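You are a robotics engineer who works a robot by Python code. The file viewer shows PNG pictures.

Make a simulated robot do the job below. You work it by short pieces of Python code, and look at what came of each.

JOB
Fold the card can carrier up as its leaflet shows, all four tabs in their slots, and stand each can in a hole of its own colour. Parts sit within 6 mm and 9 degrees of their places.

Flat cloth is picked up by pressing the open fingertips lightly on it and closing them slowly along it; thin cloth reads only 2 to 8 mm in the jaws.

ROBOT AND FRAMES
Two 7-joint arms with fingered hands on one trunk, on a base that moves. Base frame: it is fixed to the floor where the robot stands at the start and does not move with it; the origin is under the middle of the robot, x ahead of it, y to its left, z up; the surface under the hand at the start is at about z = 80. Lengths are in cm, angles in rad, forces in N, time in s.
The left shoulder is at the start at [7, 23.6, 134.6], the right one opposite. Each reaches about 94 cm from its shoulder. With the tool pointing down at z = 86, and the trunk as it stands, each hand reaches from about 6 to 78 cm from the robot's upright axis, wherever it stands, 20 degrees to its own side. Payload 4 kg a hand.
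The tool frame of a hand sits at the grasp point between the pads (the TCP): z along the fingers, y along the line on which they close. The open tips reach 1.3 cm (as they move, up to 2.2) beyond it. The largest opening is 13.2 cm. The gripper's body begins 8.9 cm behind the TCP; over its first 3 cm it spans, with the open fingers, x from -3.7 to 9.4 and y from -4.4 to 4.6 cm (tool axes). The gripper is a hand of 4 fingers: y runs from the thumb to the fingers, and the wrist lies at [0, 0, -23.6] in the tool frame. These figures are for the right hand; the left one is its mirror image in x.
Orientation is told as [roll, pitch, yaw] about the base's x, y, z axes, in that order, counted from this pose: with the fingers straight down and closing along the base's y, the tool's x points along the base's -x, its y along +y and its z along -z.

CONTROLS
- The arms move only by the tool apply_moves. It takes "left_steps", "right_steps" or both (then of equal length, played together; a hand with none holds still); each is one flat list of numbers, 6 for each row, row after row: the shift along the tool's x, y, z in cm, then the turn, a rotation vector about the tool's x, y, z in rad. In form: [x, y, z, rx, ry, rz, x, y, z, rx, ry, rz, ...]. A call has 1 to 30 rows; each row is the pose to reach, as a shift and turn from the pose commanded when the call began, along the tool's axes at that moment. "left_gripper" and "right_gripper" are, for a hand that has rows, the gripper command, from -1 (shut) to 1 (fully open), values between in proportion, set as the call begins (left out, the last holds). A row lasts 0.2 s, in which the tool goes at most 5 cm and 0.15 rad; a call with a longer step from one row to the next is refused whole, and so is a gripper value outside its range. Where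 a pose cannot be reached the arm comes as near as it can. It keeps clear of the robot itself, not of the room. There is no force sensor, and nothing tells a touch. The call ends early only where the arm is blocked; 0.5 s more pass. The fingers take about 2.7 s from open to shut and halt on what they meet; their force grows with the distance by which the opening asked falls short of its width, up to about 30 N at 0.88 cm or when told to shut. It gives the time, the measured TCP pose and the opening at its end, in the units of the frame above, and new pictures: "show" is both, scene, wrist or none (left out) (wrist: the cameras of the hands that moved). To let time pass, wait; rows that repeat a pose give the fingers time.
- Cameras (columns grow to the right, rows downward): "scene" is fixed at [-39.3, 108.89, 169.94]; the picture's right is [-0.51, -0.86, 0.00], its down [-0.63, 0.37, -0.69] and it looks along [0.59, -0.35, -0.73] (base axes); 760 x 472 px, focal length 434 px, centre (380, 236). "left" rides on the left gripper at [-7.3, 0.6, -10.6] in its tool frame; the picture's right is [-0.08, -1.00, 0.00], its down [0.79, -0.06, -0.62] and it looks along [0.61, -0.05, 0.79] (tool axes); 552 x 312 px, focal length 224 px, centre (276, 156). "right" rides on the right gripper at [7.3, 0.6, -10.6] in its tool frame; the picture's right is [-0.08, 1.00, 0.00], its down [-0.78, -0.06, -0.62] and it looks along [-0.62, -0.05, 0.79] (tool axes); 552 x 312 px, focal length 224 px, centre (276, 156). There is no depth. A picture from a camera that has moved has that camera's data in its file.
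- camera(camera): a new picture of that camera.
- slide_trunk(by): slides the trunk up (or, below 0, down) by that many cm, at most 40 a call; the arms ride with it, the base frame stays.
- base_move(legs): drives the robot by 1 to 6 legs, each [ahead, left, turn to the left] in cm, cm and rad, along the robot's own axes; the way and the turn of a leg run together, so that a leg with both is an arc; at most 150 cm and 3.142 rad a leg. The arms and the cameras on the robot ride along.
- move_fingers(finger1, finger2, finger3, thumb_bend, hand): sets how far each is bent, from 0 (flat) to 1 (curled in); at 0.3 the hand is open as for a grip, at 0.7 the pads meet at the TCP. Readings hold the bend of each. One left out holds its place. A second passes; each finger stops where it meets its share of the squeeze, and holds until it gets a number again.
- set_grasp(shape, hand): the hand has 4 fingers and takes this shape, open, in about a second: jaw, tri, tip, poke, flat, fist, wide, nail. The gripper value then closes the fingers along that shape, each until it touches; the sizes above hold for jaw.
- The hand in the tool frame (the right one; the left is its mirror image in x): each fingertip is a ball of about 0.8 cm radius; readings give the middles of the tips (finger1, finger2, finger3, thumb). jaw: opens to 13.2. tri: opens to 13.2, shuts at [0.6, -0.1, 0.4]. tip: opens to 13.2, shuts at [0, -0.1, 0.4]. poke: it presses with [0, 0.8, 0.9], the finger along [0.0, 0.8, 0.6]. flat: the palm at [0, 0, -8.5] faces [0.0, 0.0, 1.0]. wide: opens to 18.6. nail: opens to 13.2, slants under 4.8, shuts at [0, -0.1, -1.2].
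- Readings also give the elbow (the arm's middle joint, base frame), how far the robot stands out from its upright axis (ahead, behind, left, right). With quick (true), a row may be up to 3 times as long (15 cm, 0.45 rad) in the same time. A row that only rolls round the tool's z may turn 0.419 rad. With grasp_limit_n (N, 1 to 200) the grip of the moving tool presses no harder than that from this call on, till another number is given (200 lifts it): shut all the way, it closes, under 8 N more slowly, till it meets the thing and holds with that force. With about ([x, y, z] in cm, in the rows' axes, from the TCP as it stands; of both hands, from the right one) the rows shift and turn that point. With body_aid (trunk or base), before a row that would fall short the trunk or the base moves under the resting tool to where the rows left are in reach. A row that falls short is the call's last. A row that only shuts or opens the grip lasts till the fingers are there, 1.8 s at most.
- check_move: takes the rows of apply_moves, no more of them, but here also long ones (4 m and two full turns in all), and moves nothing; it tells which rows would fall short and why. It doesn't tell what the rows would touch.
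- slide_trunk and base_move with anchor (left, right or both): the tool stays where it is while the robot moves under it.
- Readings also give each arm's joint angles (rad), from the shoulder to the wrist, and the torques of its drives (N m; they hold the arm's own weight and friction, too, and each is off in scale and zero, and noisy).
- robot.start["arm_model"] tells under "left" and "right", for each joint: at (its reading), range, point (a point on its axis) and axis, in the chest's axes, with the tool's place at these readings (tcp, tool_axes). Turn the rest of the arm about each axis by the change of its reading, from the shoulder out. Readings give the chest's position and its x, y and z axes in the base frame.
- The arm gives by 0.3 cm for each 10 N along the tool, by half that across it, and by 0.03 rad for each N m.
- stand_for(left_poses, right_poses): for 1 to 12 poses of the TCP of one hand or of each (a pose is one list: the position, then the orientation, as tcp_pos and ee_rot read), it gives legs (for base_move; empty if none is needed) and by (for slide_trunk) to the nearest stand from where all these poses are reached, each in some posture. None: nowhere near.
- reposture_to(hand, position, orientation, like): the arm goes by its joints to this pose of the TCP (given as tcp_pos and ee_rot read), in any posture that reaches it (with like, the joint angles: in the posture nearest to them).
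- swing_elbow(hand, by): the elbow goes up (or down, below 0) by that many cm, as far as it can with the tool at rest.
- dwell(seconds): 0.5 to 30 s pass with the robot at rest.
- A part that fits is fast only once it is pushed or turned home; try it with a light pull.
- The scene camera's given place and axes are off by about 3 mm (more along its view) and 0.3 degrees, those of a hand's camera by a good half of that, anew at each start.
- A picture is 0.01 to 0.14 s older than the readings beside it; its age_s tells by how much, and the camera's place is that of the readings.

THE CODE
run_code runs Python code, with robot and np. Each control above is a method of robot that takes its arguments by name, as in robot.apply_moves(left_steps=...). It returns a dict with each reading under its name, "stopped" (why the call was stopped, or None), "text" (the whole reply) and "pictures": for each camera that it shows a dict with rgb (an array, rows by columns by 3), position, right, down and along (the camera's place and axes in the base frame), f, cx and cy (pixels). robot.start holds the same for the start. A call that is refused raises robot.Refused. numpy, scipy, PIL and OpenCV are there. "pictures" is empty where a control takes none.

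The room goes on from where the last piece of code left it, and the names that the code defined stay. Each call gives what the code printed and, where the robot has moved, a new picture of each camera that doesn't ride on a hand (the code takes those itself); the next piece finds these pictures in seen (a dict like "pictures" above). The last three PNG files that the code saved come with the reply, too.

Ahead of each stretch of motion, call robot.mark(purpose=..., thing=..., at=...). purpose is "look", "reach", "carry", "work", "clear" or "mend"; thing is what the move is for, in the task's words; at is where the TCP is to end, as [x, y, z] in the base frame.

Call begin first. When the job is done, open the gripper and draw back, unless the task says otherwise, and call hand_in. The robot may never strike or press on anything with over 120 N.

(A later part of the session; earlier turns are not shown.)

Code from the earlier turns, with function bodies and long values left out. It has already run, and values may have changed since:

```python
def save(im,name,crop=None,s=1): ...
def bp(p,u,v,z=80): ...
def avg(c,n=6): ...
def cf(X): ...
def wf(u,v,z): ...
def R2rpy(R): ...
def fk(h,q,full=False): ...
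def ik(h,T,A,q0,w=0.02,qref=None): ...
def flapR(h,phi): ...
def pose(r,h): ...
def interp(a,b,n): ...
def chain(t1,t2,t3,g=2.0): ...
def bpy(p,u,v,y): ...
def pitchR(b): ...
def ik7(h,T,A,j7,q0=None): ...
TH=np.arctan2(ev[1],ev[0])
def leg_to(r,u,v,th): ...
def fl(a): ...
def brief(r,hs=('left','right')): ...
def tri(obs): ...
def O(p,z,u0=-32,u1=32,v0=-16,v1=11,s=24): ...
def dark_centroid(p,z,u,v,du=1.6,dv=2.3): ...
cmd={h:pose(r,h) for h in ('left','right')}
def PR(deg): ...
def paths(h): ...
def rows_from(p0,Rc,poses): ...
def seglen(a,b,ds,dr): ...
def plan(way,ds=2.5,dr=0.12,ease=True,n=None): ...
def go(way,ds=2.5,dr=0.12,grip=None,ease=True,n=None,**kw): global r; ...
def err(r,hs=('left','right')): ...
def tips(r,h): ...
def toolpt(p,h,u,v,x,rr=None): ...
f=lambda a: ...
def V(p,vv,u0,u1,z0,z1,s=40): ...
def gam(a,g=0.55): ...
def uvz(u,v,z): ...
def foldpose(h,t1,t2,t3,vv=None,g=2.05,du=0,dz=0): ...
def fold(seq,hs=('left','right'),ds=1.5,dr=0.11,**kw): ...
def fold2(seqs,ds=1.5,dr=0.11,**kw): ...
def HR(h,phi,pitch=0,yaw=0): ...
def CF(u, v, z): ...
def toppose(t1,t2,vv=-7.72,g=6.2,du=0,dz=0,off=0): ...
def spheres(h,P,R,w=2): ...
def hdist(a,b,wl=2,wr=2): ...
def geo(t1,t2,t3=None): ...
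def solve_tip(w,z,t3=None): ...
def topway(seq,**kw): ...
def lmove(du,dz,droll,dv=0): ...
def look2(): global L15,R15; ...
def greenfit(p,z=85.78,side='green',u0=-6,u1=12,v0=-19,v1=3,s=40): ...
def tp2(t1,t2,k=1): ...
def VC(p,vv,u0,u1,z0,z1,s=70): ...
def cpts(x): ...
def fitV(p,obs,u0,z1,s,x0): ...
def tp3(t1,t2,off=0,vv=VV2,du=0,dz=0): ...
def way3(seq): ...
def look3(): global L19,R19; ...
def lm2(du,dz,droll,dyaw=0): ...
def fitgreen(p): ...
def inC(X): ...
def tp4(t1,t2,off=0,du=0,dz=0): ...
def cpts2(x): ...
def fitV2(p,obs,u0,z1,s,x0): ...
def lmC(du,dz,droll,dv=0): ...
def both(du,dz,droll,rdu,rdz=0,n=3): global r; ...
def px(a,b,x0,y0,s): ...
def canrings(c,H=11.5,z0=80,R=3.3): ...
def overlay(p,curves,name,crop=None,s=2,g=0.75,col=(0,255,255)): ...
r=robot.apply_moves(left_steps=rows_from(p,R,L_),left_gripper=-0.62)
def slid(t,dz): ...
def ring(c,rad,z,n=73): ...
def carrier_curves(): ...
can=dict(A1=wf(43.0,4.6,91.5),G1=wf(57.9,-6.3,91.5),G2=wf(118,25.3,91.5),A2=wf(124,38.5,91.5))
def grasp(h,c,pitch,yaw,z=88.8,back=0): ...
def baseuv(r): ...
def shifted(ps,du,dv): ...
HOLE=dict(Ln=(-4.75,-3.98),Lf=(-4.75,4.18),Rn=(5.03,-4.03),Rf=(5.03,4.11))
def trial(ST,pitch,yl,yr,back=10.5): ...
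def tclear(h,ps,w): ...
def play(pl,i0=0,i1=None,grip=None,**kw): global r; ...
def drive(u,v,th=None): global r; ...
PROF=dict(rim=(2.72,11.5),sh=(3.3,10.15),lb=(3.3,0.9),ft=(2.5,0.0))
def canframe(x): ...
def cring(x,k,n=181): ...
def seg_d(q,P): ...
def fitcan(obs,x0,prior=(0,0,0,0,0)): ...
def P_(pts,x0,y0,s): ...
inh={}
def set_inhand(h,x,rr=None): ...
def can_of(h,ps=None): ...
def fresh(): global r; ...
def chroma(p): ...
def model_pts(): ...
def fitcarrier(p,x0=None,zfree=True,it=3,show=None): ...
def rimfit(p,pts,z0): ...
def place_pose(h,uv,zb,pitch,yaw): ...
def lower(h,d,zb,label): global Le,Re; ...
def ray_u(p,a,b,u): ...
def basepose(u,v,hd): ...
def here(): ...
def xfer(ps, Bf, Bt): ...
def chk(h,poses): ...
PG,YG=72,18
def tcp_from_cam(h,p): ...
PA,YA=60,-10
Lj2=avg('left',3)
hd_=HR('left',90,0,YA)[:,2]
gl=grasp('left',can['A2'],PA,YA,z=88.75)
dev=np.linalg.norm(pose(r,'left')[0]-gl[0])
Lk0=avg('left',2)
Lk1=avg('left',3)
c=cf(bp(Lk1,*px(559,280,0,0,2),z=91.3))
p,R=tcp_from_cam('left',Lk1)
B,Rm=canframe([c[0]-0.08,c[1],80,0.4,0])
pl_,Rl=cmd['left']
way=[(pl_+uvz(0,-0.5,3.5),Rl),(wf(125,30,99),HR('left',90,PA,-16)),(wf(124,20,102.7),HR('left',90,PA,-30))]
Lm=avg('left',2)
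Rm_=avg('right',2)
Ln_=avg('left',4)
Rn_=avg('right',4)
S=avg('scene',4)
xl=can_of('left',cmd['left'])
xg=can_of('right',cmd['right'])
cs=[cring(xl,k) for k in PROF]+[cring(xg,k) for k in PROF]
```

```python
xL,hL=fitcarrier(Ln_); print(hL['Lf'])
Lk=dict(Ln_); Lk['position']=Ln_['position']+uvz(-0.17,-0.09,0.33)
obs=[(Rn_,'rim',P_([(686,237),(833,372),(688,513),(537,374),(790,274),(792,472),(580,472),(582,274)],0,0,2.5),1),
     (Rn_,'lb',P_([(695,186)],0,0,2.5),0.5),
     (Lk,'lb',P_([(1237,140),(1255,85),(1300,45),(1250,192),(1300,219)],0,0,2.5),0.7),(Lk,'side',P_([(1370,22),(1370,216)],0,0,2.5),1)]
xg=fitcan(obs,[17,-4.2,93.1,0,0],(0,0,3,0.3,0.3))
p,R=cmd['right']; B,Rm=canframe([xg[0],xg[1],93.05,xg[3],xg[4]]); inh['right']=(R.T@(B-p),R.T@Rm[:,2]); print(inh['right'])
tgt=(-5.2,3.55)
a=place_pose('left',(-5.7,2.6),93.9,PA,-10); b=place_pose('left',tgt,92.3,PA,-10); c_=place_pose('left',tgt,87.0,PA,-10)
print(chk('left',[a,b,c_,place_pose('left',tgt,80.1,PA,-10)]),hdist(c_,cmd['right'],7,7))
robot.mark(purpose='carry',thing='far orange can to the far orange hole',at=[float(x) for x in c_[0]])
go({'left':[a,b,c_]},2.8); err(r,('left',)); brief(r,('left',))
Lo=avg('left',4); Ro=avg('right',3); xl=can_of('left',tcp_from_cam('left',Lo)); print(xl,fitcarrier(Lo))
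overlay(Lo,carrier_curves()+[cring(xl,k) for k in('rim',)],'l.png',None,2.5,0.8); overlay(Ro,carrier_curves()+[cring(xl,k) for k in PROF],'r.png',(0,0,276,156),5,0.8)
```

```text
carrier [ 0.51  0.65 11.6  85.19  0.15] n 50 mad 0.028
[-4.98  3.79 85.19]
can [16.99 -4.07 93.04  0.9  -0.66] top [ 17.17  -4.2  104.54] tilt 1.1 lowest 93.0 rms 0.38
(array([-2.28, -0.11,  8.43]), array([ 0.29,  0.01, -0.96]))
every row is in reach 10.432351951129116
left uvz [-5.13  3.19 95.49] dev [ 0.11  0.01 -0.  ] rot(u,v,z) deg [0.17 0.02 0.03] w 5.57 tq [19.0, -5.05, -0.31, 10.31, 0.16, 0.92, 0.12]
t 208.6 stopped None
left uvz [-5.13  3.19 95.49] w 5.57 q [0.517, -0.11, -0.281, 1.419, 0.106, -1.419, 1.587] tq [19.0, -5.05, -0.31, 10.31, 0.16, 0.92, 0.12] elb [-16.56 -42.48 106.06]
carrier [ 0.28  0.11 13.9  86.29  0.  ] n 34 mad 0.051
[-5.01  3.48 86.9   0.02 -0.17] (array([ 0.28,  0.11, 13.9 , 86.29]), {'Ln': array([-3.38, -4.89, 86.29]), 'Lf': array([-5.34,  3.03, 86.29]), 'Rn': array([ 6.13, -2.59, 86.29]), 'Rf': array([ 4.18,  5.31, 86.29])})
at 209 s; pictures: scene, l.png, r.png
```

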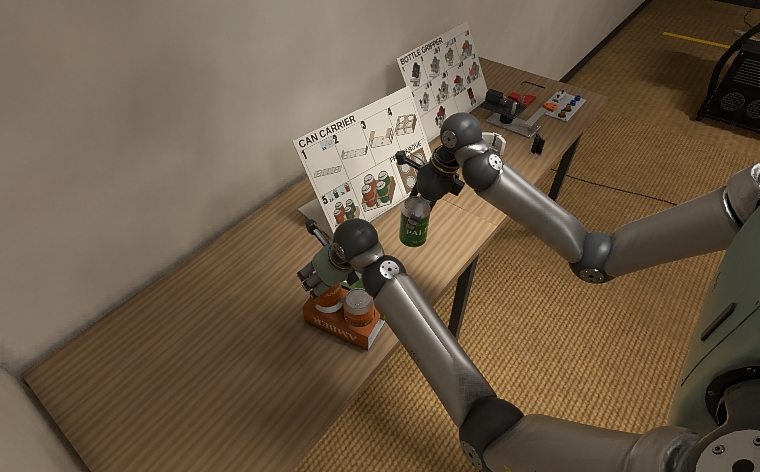

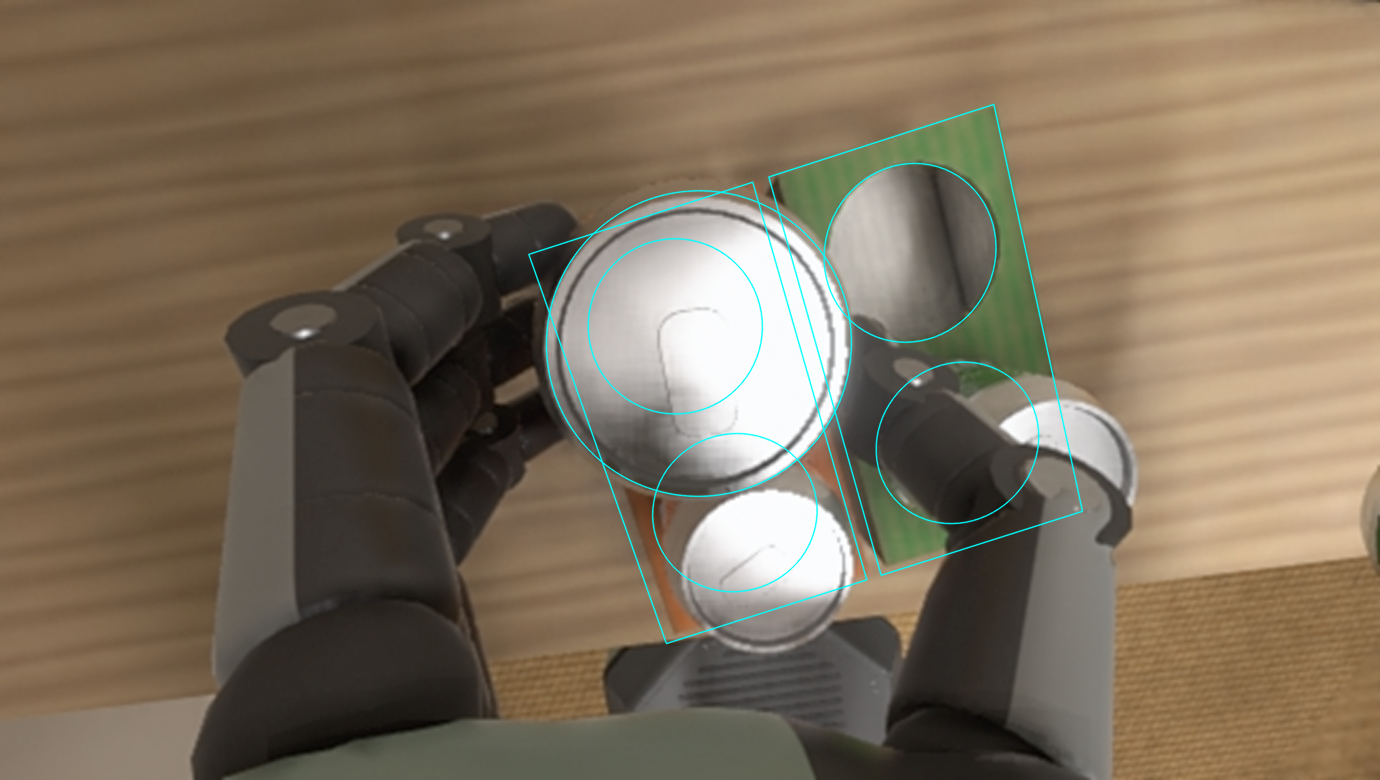

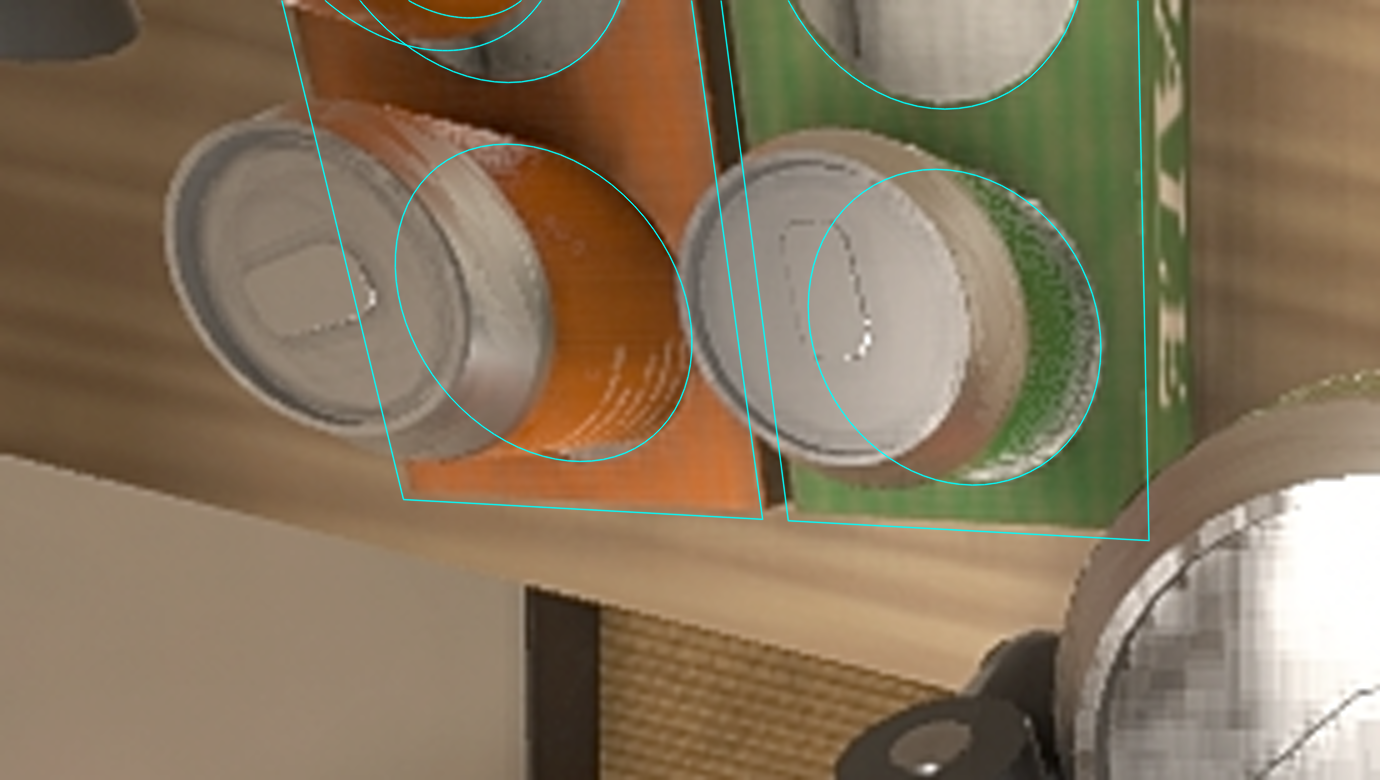

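```python
lower('left',uvz(-0.13,-0.07,0),86.9,'far orange can into the far orange hole'); brief(r,('left',))
```

```text
left uvz [-5.34  3.19 93.12] dev [ 0.03  0.08 -0.07] rot(u,v,z) deg [ 0.04 -0.01  0.17] w 5.55 tq [19.14, -5.53, 0.01, 10.38, 0.17, 1.02, 0.13]
[[-2.23, 3.41, 0.5], [0.0, 3.89, 0.52], [2.36, 3.45, 0.55], [-0.05, -3.73, 0.34]]
left uvz [-5.34  3.07 88.87] dev [ 0.03 -0.04  0.18] rot(u,v,z) deg [0.23 0.06 0.23] w 5.55 tq [16.21, -3.74, 0.06, 7.59, 0.31, 0.28, 0.14]
[[-2.23, 3.41, 0.5], [0.0, 3.89, 0.52], [2.36, 3.45, 0.55], [-0.01, -3.75, 0.32]]
t 211.1 stopped None
left uvz [-5.34  3.07 88.87] w 5.55 q [0.471, -0.117, -0.265, 1.293, 0.106, -1.25, 1.567] tq [16.21, -3.74, 0.06, 7.59, 0.31, 0.28, 0.14] elb [-16.55 -43.42 105.49]
at 211 s; pictures: scene, l.png, r.png
```

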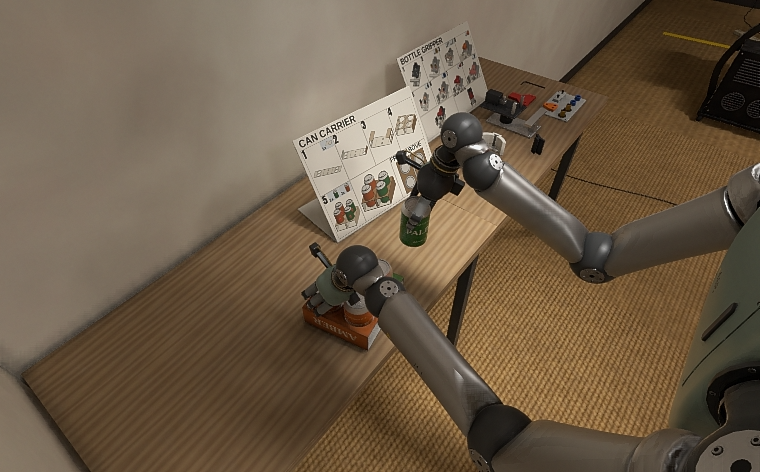

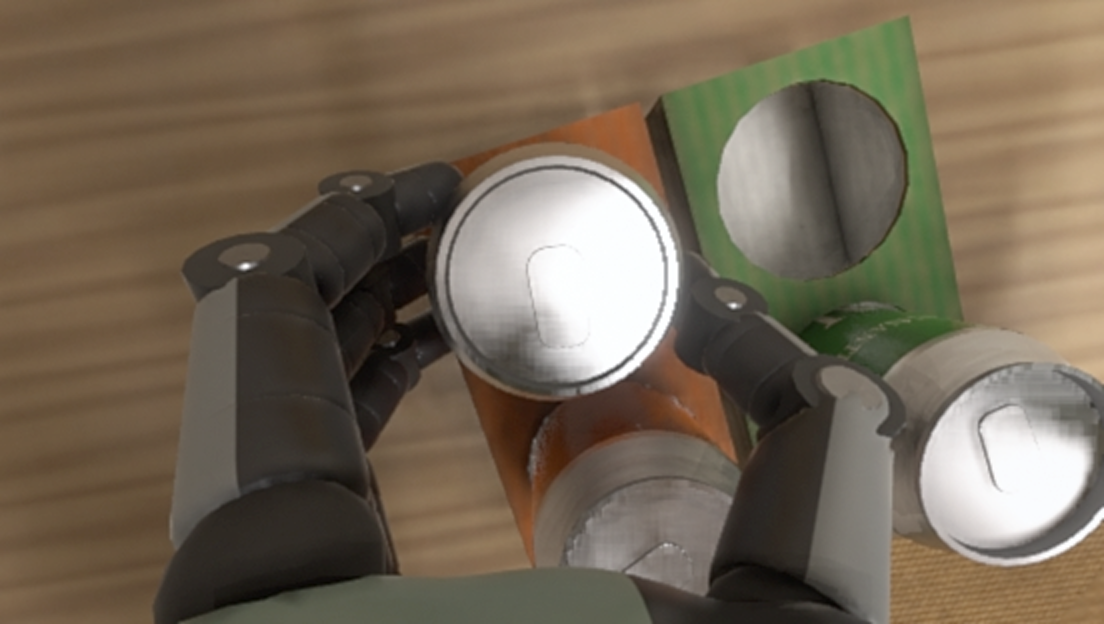

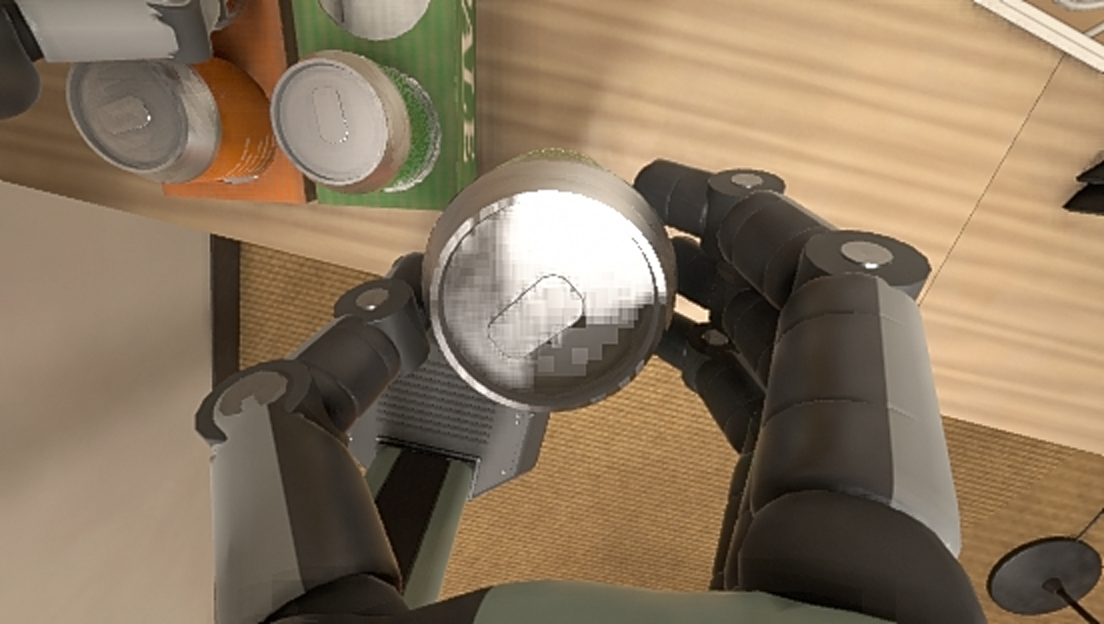

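```python
pl_,Rl=cmd['left']; pr_,Rr=cmd['right']
lend=(wf(-17,-15,99),HR('left',90,38,-22))
up=pl_-5.5*Rl[:,2]+[0,0,1.0]
wl=[(up,Rl),(up+uvz(-5,-5,3),HR('left',90,54,-13)),(0.5*(up+uvz(-5,-5,3)+lend[0]),HR('left',90,46,-18)),lend]
tgt=(4.35,5.35)
wr=[(pr_+uvz(0,1.5,0),Rr),place_pose('right',(13,4),91.5,PG,31),place_pose('right',(7,5.6),89,PG,39),place_pose('right',tgt,87,PG,42)]
pl=plan({'left':wl,'right':wr},3,0.12); print(len(pl['left']),[round(hdist(a,b,9,6.6),1) for a,b in zip(pl['left'],pl['right'])])
print([round(np.linalg.norm(can_of('right',b)[:2]-[6.0,-2.55])-6.6,1) for b in pl['right']])
t=robot.check_move(left_steps=rows_from(pl_,Rl,pl['left']+[lend]),right_steps=rows_from(pr_,Rr,pl['right']+[place_pose('right',tgt,80.1,PG,42)]))['text'].split('left fingertips')[0]; print(t)
if 'every row' in t:
    robot.mark(purpose='clear',thing='far orange can',at=[float(x) for x in lend[0]])
    play({'left':[cmd['left']]},grip={'left':0.32}); print(r['left_grip_width'])
    if r['left_grip_width']>8:
        robot.mark(purpose='carry',thing='far green can to the far green hole',at=[float(x) for x in wr[-1][0]])
        play(pl); err(r); brief(r); print(r['right_fingertips'])
Lp=avg('left',4); Rp=avg('right',4); xg=can_of('right',tcp_from_cam('right',Rp)); print(xg)
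overlay(Lp,carrier_curves()+[cring(xg,k) for k in PROF],'l.png',(200,0,552,200),4,0.7); overlay(Rp,carrier_curves()+[cring(xg,k) for k in('rim','lb')],'r.png',None,2.5,0.8)
```

```text
11 [np.float64(11.8), np.float64(10.3), np.float64(9.0), np.float64(8.8), np.float64(9.7), np.float64(11.5), np.float64(12.7), np.float64(13.8), np.float64(15.2), np.float64(17.0), np.float64(17.9)]
[np.float64(4.5), np.float64(4.4), np.float64(4.2), np.float64(3.2), np.float64(2.8), np.float64(2.7), np.float64(1.8), np.float64(1.5), np.float64(1.5), np.float64(1.4), np.float64(1.5)]
every row is in reach

8.64
left uvz [-17.14 -15.07  99.08] dev [-0.14 -0.07  0.08] rot(u,v,z) deg [ 0.12  0.22 -0.12] w 8.63 tq [6.27, 0.94, 0.19, 7.65, 1.09, 0.54, 0.04]
right uvz [ 4.52  5.14 95.57] dev [-0.05  0.01 -0.16] rot(u,v,z) deg [ 0.   -0.1   0.23] w 5.42 tq [25.67, -2.95, -0.71, 10.11, -0.22, 0.62, 0.1]
t 217.1 stopped None
left uvz [-17.14 -15.07  99.08] w 8.63 q [-0.07, 0.099, 0.264, 2.213, -1.211, -0.948, 2.36] tq [6.27, 0.94, 0.19, 7.65, 1.09, 0.54, 0.04] elb [-25.19 -61.21  99.75]
right uvz [ 4.52  5.14 95.57] w 5.42 q [0.796, -0.278, -0.079, 0.984, 0.244, -1.534, 0.838] tq [25.67, -2.95, -0.71, 10.11, -0.22, 0.62, 0.1] elb [ 15.69 -35.32 113.14]
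[[2.22, 2.97, 0.53], [-0.02, 3.76, 0.42], [-2.32, 2.97, 0.45], [0.0, -3.87, 0.28]]
[ 4.34  5.27 86.92 -0.1  -0.  ]
at 217 s; pictures: scene, l.png, r.png
```

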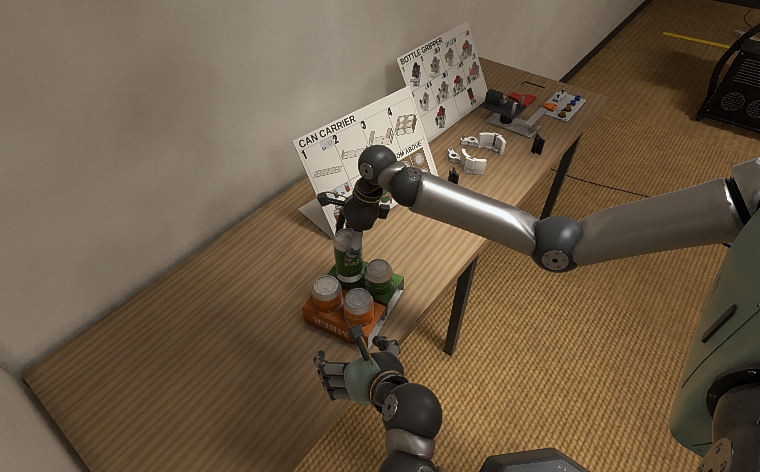

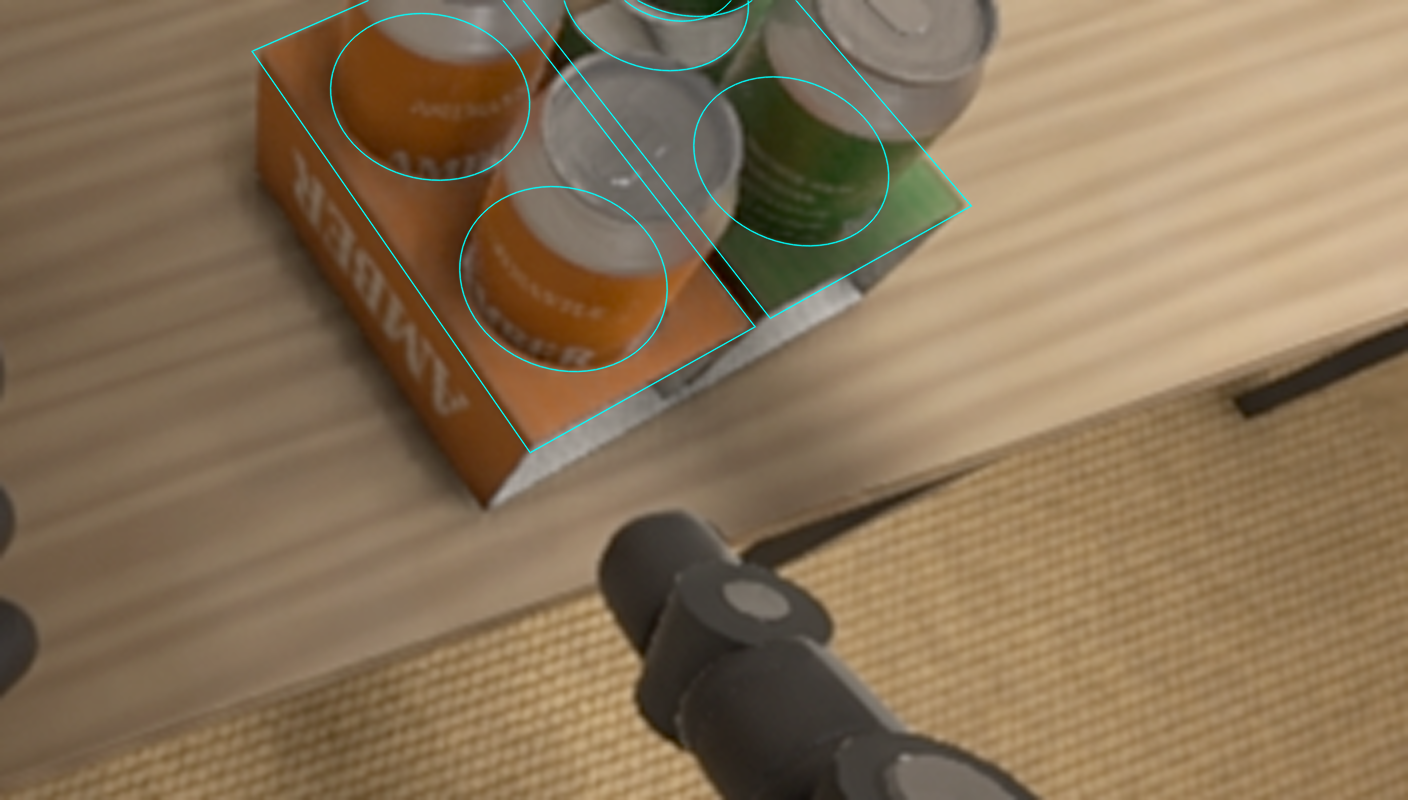

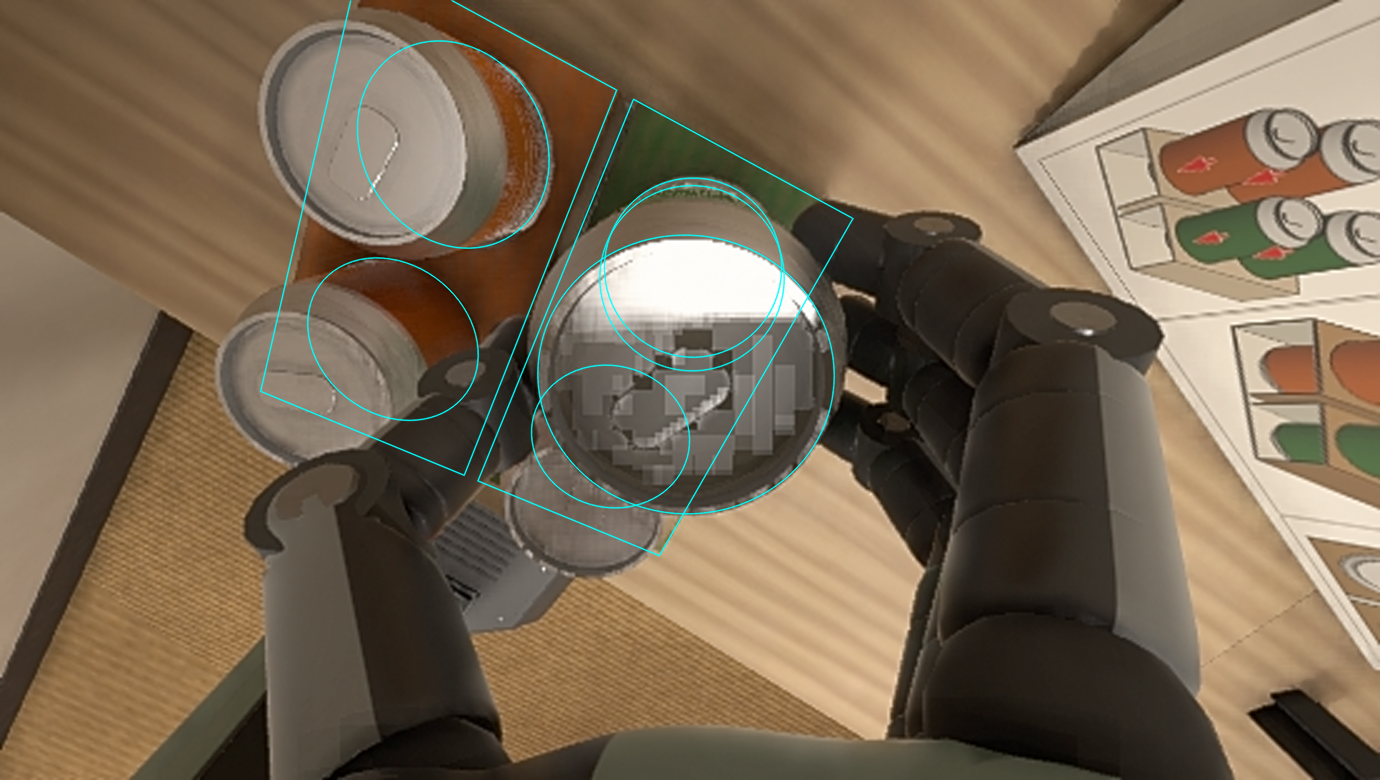

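```python
lower('right',uvz(0.07,0.03,0),86.9,'far green can into the far green hole'); brief(r,('right',))
```

```text
right uvz [ 4.64  5.31 93.34] dev [ 0.    0.14 -0.09] rot(u,v,z) deg [-0.04 -0.14  0.18] w 5.42 tq [25.82, -2.97, -0.45, 9.88, -0.32, 0.74, 0.13]
[[2.22, 2.97, 0.53], [-0.02, 3.76, 0.42], [-2.32, 2.97, 0.45], [0.0, -3.87, 0.28]]
right uvz [ 4.58  5.2  89.05] dev [-0.05  0.04  0.12] rot(u,v,z) deg [ 0.12 -0.06  0.33] w 5.41 tq [23.81, -2.23, -0.37, 8.77, -0.26, 0.5, 0.08]
[[2.22, 2.97, 0.53], [-0.02, 3.76, 0.42], [-2.32, 2.97, 0.45], [0.0, -3.87, 0.28]]
t 219.6 stopped None
right uvz [ 4.58  5.2  89.05] w 5.41 q [0.78, -0.283, -0.024, 0.833, 0.213, -1.361, 0.826] tq [23.81, -2.23, -0.37, 8.77, -0.26, 0.5, 0.08] elb [ 15.97 -35.92 113.01]
at 220 s; pictures: scene, l.png, r.png
```

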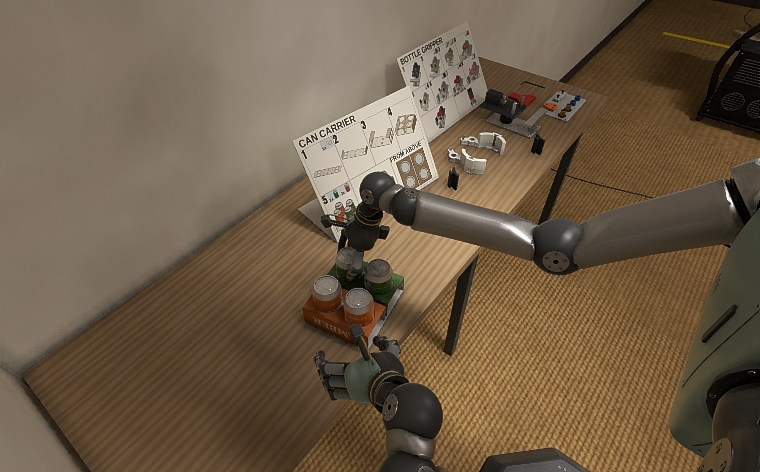

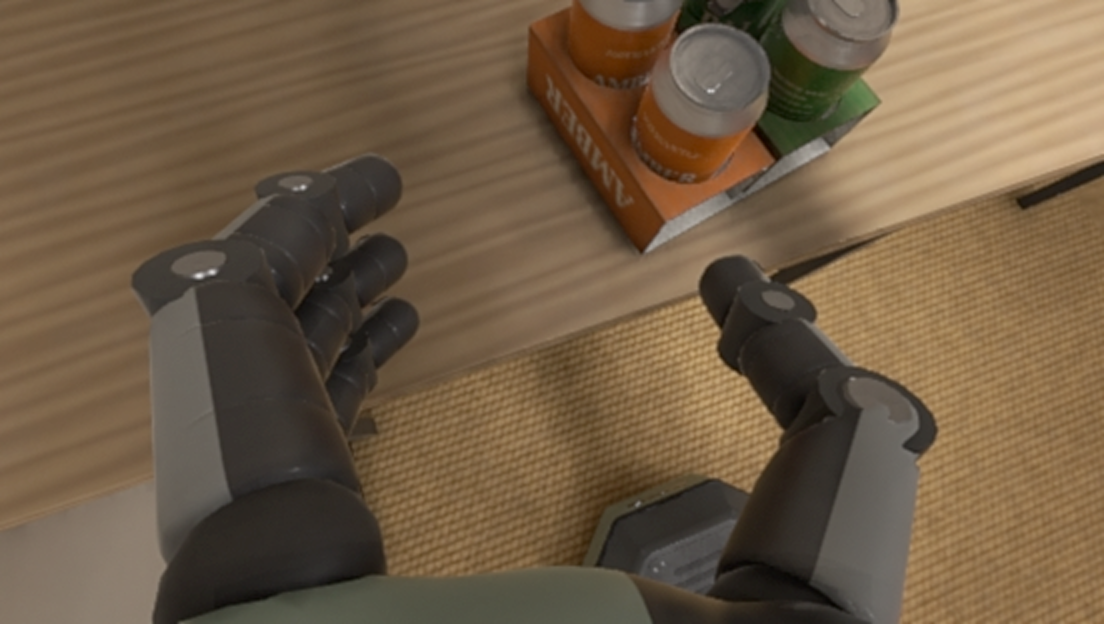

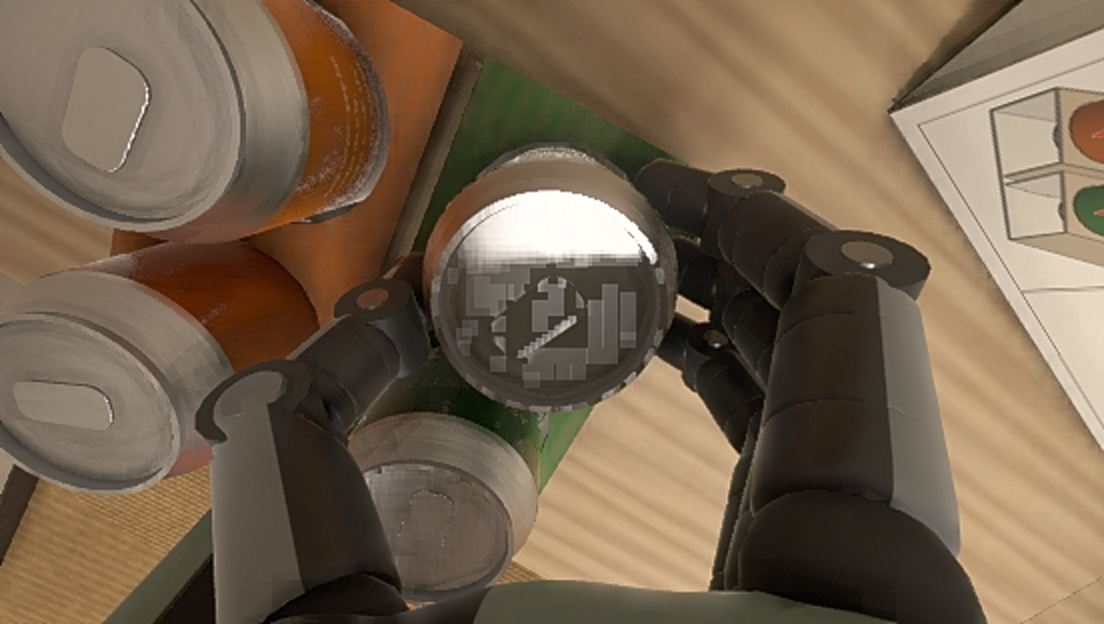

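```python
pr_,Rr=cmd['right']; up=pr_-5.5*Rr[:,2]+[0,0,0.8]
for end in[(wf(6,-20,97),HR('right',90,38,14)),(wf(10,-19,98),HR('right',90,42,18)),(wf(14,-17,100),HR('right',90,48,22))]:
    wr=[(up,Rr),(up+uvz(3,-5,3.5),HR('right',90,64,35)),end]
    pl=plan({'right':wr},3.2,0.12); t=chk('right',pl['right']); print(cf(end[0]),t,round(min(hdist(cmd['left'],b,9,9) for b in pl['right']),1))
    if 'every row' in t: break
def canclear(ps):
    c,rad=spheres('right',*ps,8.6); out=99
    for k in HOLE:
        q=CF(*HOLE[k],0); dh=np.maximum(0,np.linalg.norm(c[:,:2]-q[:2],axis=1)-3.3); dz=np.maximum(0,c[:,2]-91.8); out=min(out,(np.hypot(dh,dz)-rad).min())
    return round(out,1)
print([canclear(b) for b in pl['right']])
if 'every row' in t:
    robot.mark(purpose='clear',thing='far green can',at=[float(x) for x in end[0]])
    play({'right':[cmd['right']]},grip={'right':0.32}); print(r['right_grip_width'])
    if r['right_grip_width']>8: play(pl); brief(r)
Lq=avg('left',4); Rq=avg('right',6); S=avg('scene',6)
save(gam(Rq['rgb'],0.65),'r.png',s=2.5); save(gam(Lq['rgb'],0.7),'l.png',s=2); save(gam(S['rgb'],0.75),'s1.png',crop=(280,220,440,370),s=7)
```

```text
[  6. -20.  97.] right hand would fall short: row 6, 7, 8, 9, 10, 11, 12 (row 6: the arm would meet the robot's body; short by 2.9 cm and 0.087 rad; another posture of 7.6
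[ 10. -19.  98.] right hand would fall short: row 5, 6, 7, 8, 9, 10, 11 (row 5: the arm would meet the robot's body; short by 0.6 cm and 0.017 rad; another posture of  11.0
[ 14. -17. 100.] right hand would fall short: row 6, 7, 8, 9, 10, 11 (row 6: joint 5, 7 at its end (1 is at the shoulder); short by 3.1 cm and 0.07 rad; another postur 14.3
[np.float64(1.0), np.float64(1.4), np.float64(2.7), np.float64(4.1), np.float64(5.5), np.float64(5.8), np.float64(6.9), np.float64(8.7), np.float64(10.8), np.float64(13.2), np.float64(14.4)]
at 220 s; pictures: scene, r.png, l.png, s1.png
```

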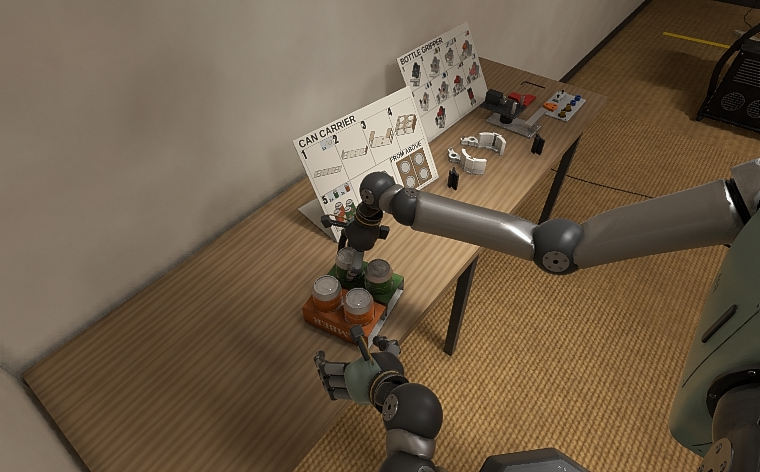

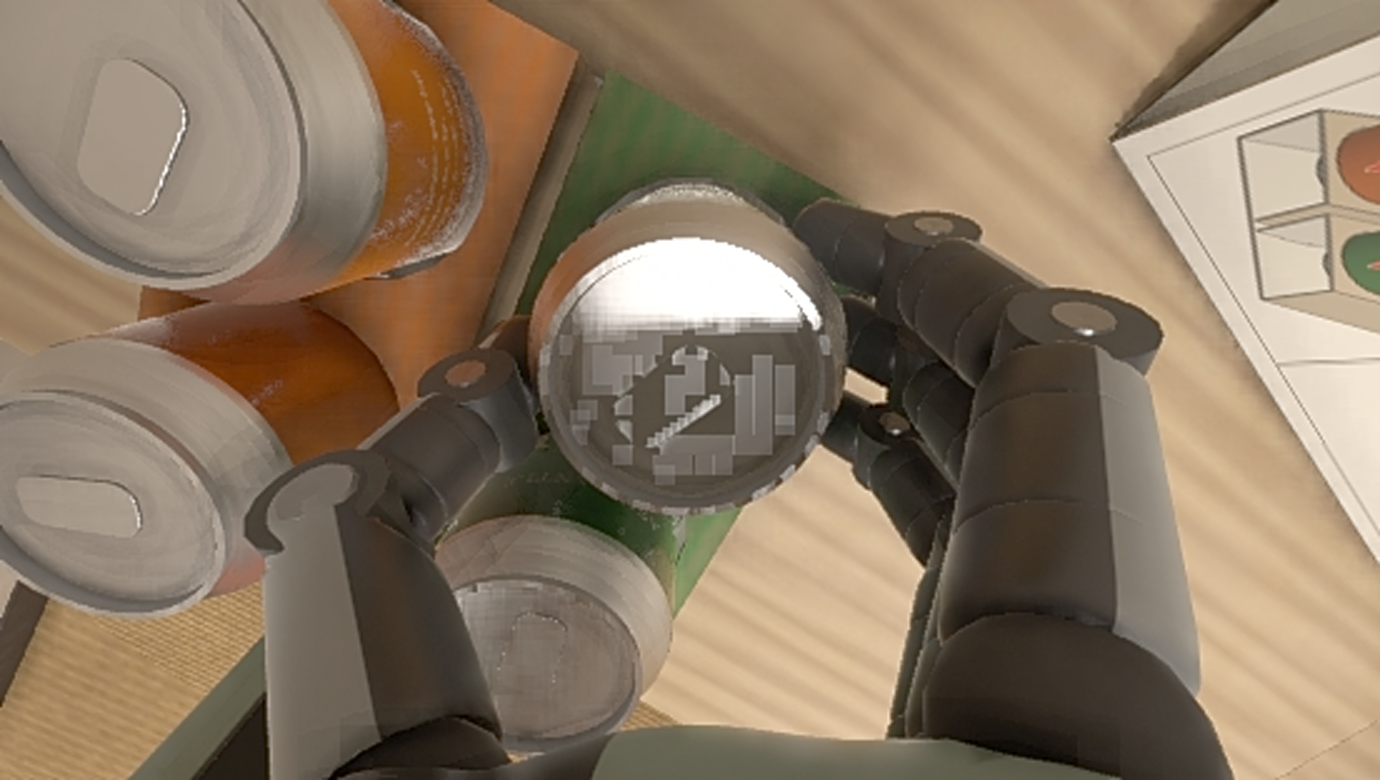

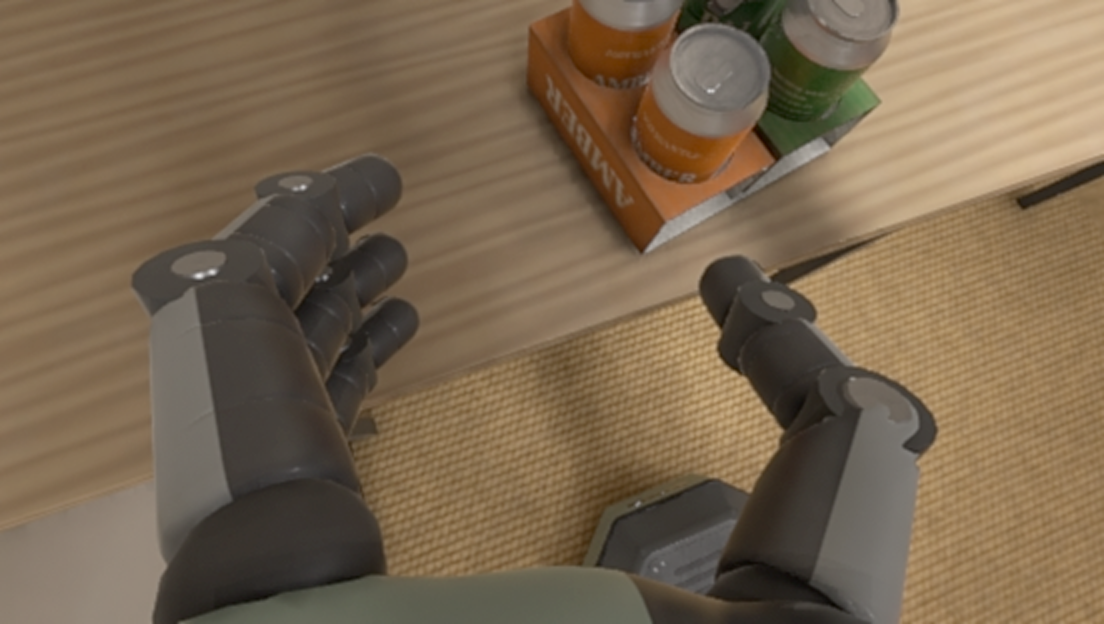

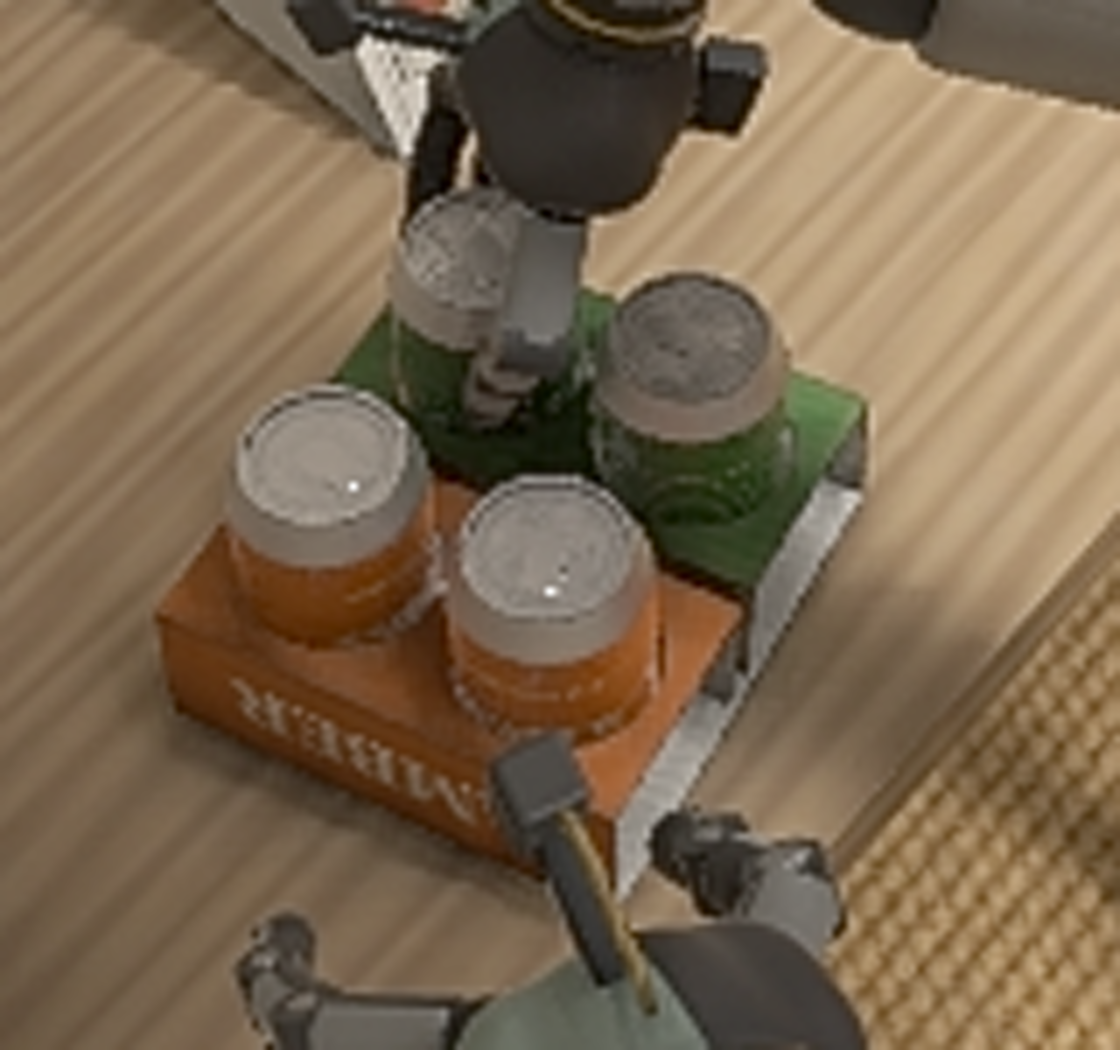

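```python
for nm,wr in dict(
 a=[(up,Rr),(up+uvz(6,-2,2),HR('right',90,66,36)),(wf(16,-10,100),HR('right',90,55,28))],
 b=[(up,Rr),(up+uvz(6,-2,2),HR('right',90,66,36)),(wf(18,-12,100),HR('right',90,50,35))],
 c=[(up,Rr),(up+uvz(6,-2,2),HR('right',90,70,36)),(wf(17,-5,101),HR('right',90,66,25))],
 d=[(up,Rr),(up+uvz(6,-2,2),HR('right',90,66,36)),(wf(16,-6,100),HR('right',90,58,28)),(wf(13,-18,99),HR('right',90,42,28))],
 e=[(up,Rr),(up+uvz(7,-1,1),HR('right',90,62,40)),(wf(18,-6,99),HR('right',90,50,35)),(wf(14,-18,99),HR('right',90,42,30))]).items():
    pl=plan({'right':wr},3.2,0.12); print(nm,len(pl['right']),chk('right',pl['right']),min(canclear(b) for b in pl['right'][2:]))
```

```text
a 10 right hand would fall short: row 7, 8, 9, 10 (row 7: joint 5, 7 at its end (1 is at the shoulder); short by 1.1 cm and 0.017 rad; another posture of t 2.4
b 10 every row is in reach 2.5
c 9 every row is in reach 2.4
d 12 right hand would fall short: row 8, 10, 11, 12 (row 8: the arm would meet the robot's body; short by 1.9 cm and 0.035 rad; another posture of the arm  2.5
e 13 every row is in reach 2.2
at 220 s; pictures: scene
```

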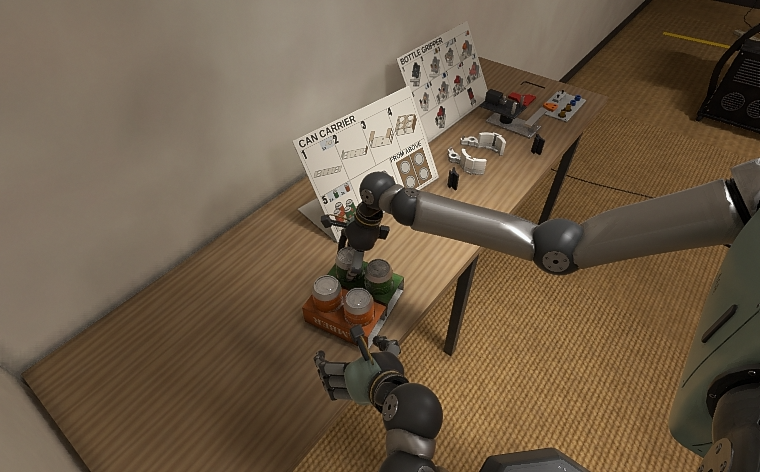

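```python
up=pr_-6.5*Rr[:,2]+[0,0,1.0]
wr=[(up,Rr),(up+uvz(7,-1,1),HR('right',90,62,40)),(wf(18,-7,99),HR('right',90,50,35)),(wf(14,-18,99),HR('right',90,42,30))]
pl=plan({'right':wr},3.2,0.12); t=chk('right',pl['right']); print(t,[canclear(b) for b in pl['right']])
if 'every row' in t:
    robot.mark(purpose='clear',thing='far green can',at=[float(x) for x in wr[-1][0]])
    play({'right':[cmd['right']]},grip={'right':0.32}); print(r['right_grip_width'])
    if r['right_grip_width']>8: play(pl); brief(r)
Lq=avg('left',4); Rq=avg('right',6); S=avg('scene',6)
save(gam(Rq['rgb'],0.65),'r.png',s=2.5); save(gam(Lq['rgb'],0.7),'l.png',s=2); save(gam(S['rgb'],0.75),'s1.png',crop=(280,220,440,370),s=7)
```

```text
every row is in reach [np.float64(1.0), np.float64(1.5), np.float64(3.3), np.float64(3.6), np.float64(4.0), np.float64(4.6), np.float64(5.6), np.float64(7.4), np.float64(9.3), np.float64(10.5), np.float64(12.2), np.float64(14.0), np.float64(14.5)]
8.75
t 225.8 stopped None
left uvz [-17.1  -15.28  98.99] w 8.63 q [-0.066, 0.098, 0.262, 2.206, -1.208, -0.949, 2.356] tq [7.31, 0.67, 0.36, 7.28, 1.09, 0.6, 0.11] elb [-25.21 -61.42  99.9 ]
right uvz [ 14.04 -17.99  98.97] w 8.76 q [0.017, 0.497, -0.176, 2.283, -1.075, -0.93, 2.745] tq [8.76, 8.08, 4.98, 7.08, 1.18, 0.46, 0.11] elb [ 42.15 -57.14 103.52]
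at 226 s; pictures: scene, r.png, l.png, s1.png
```

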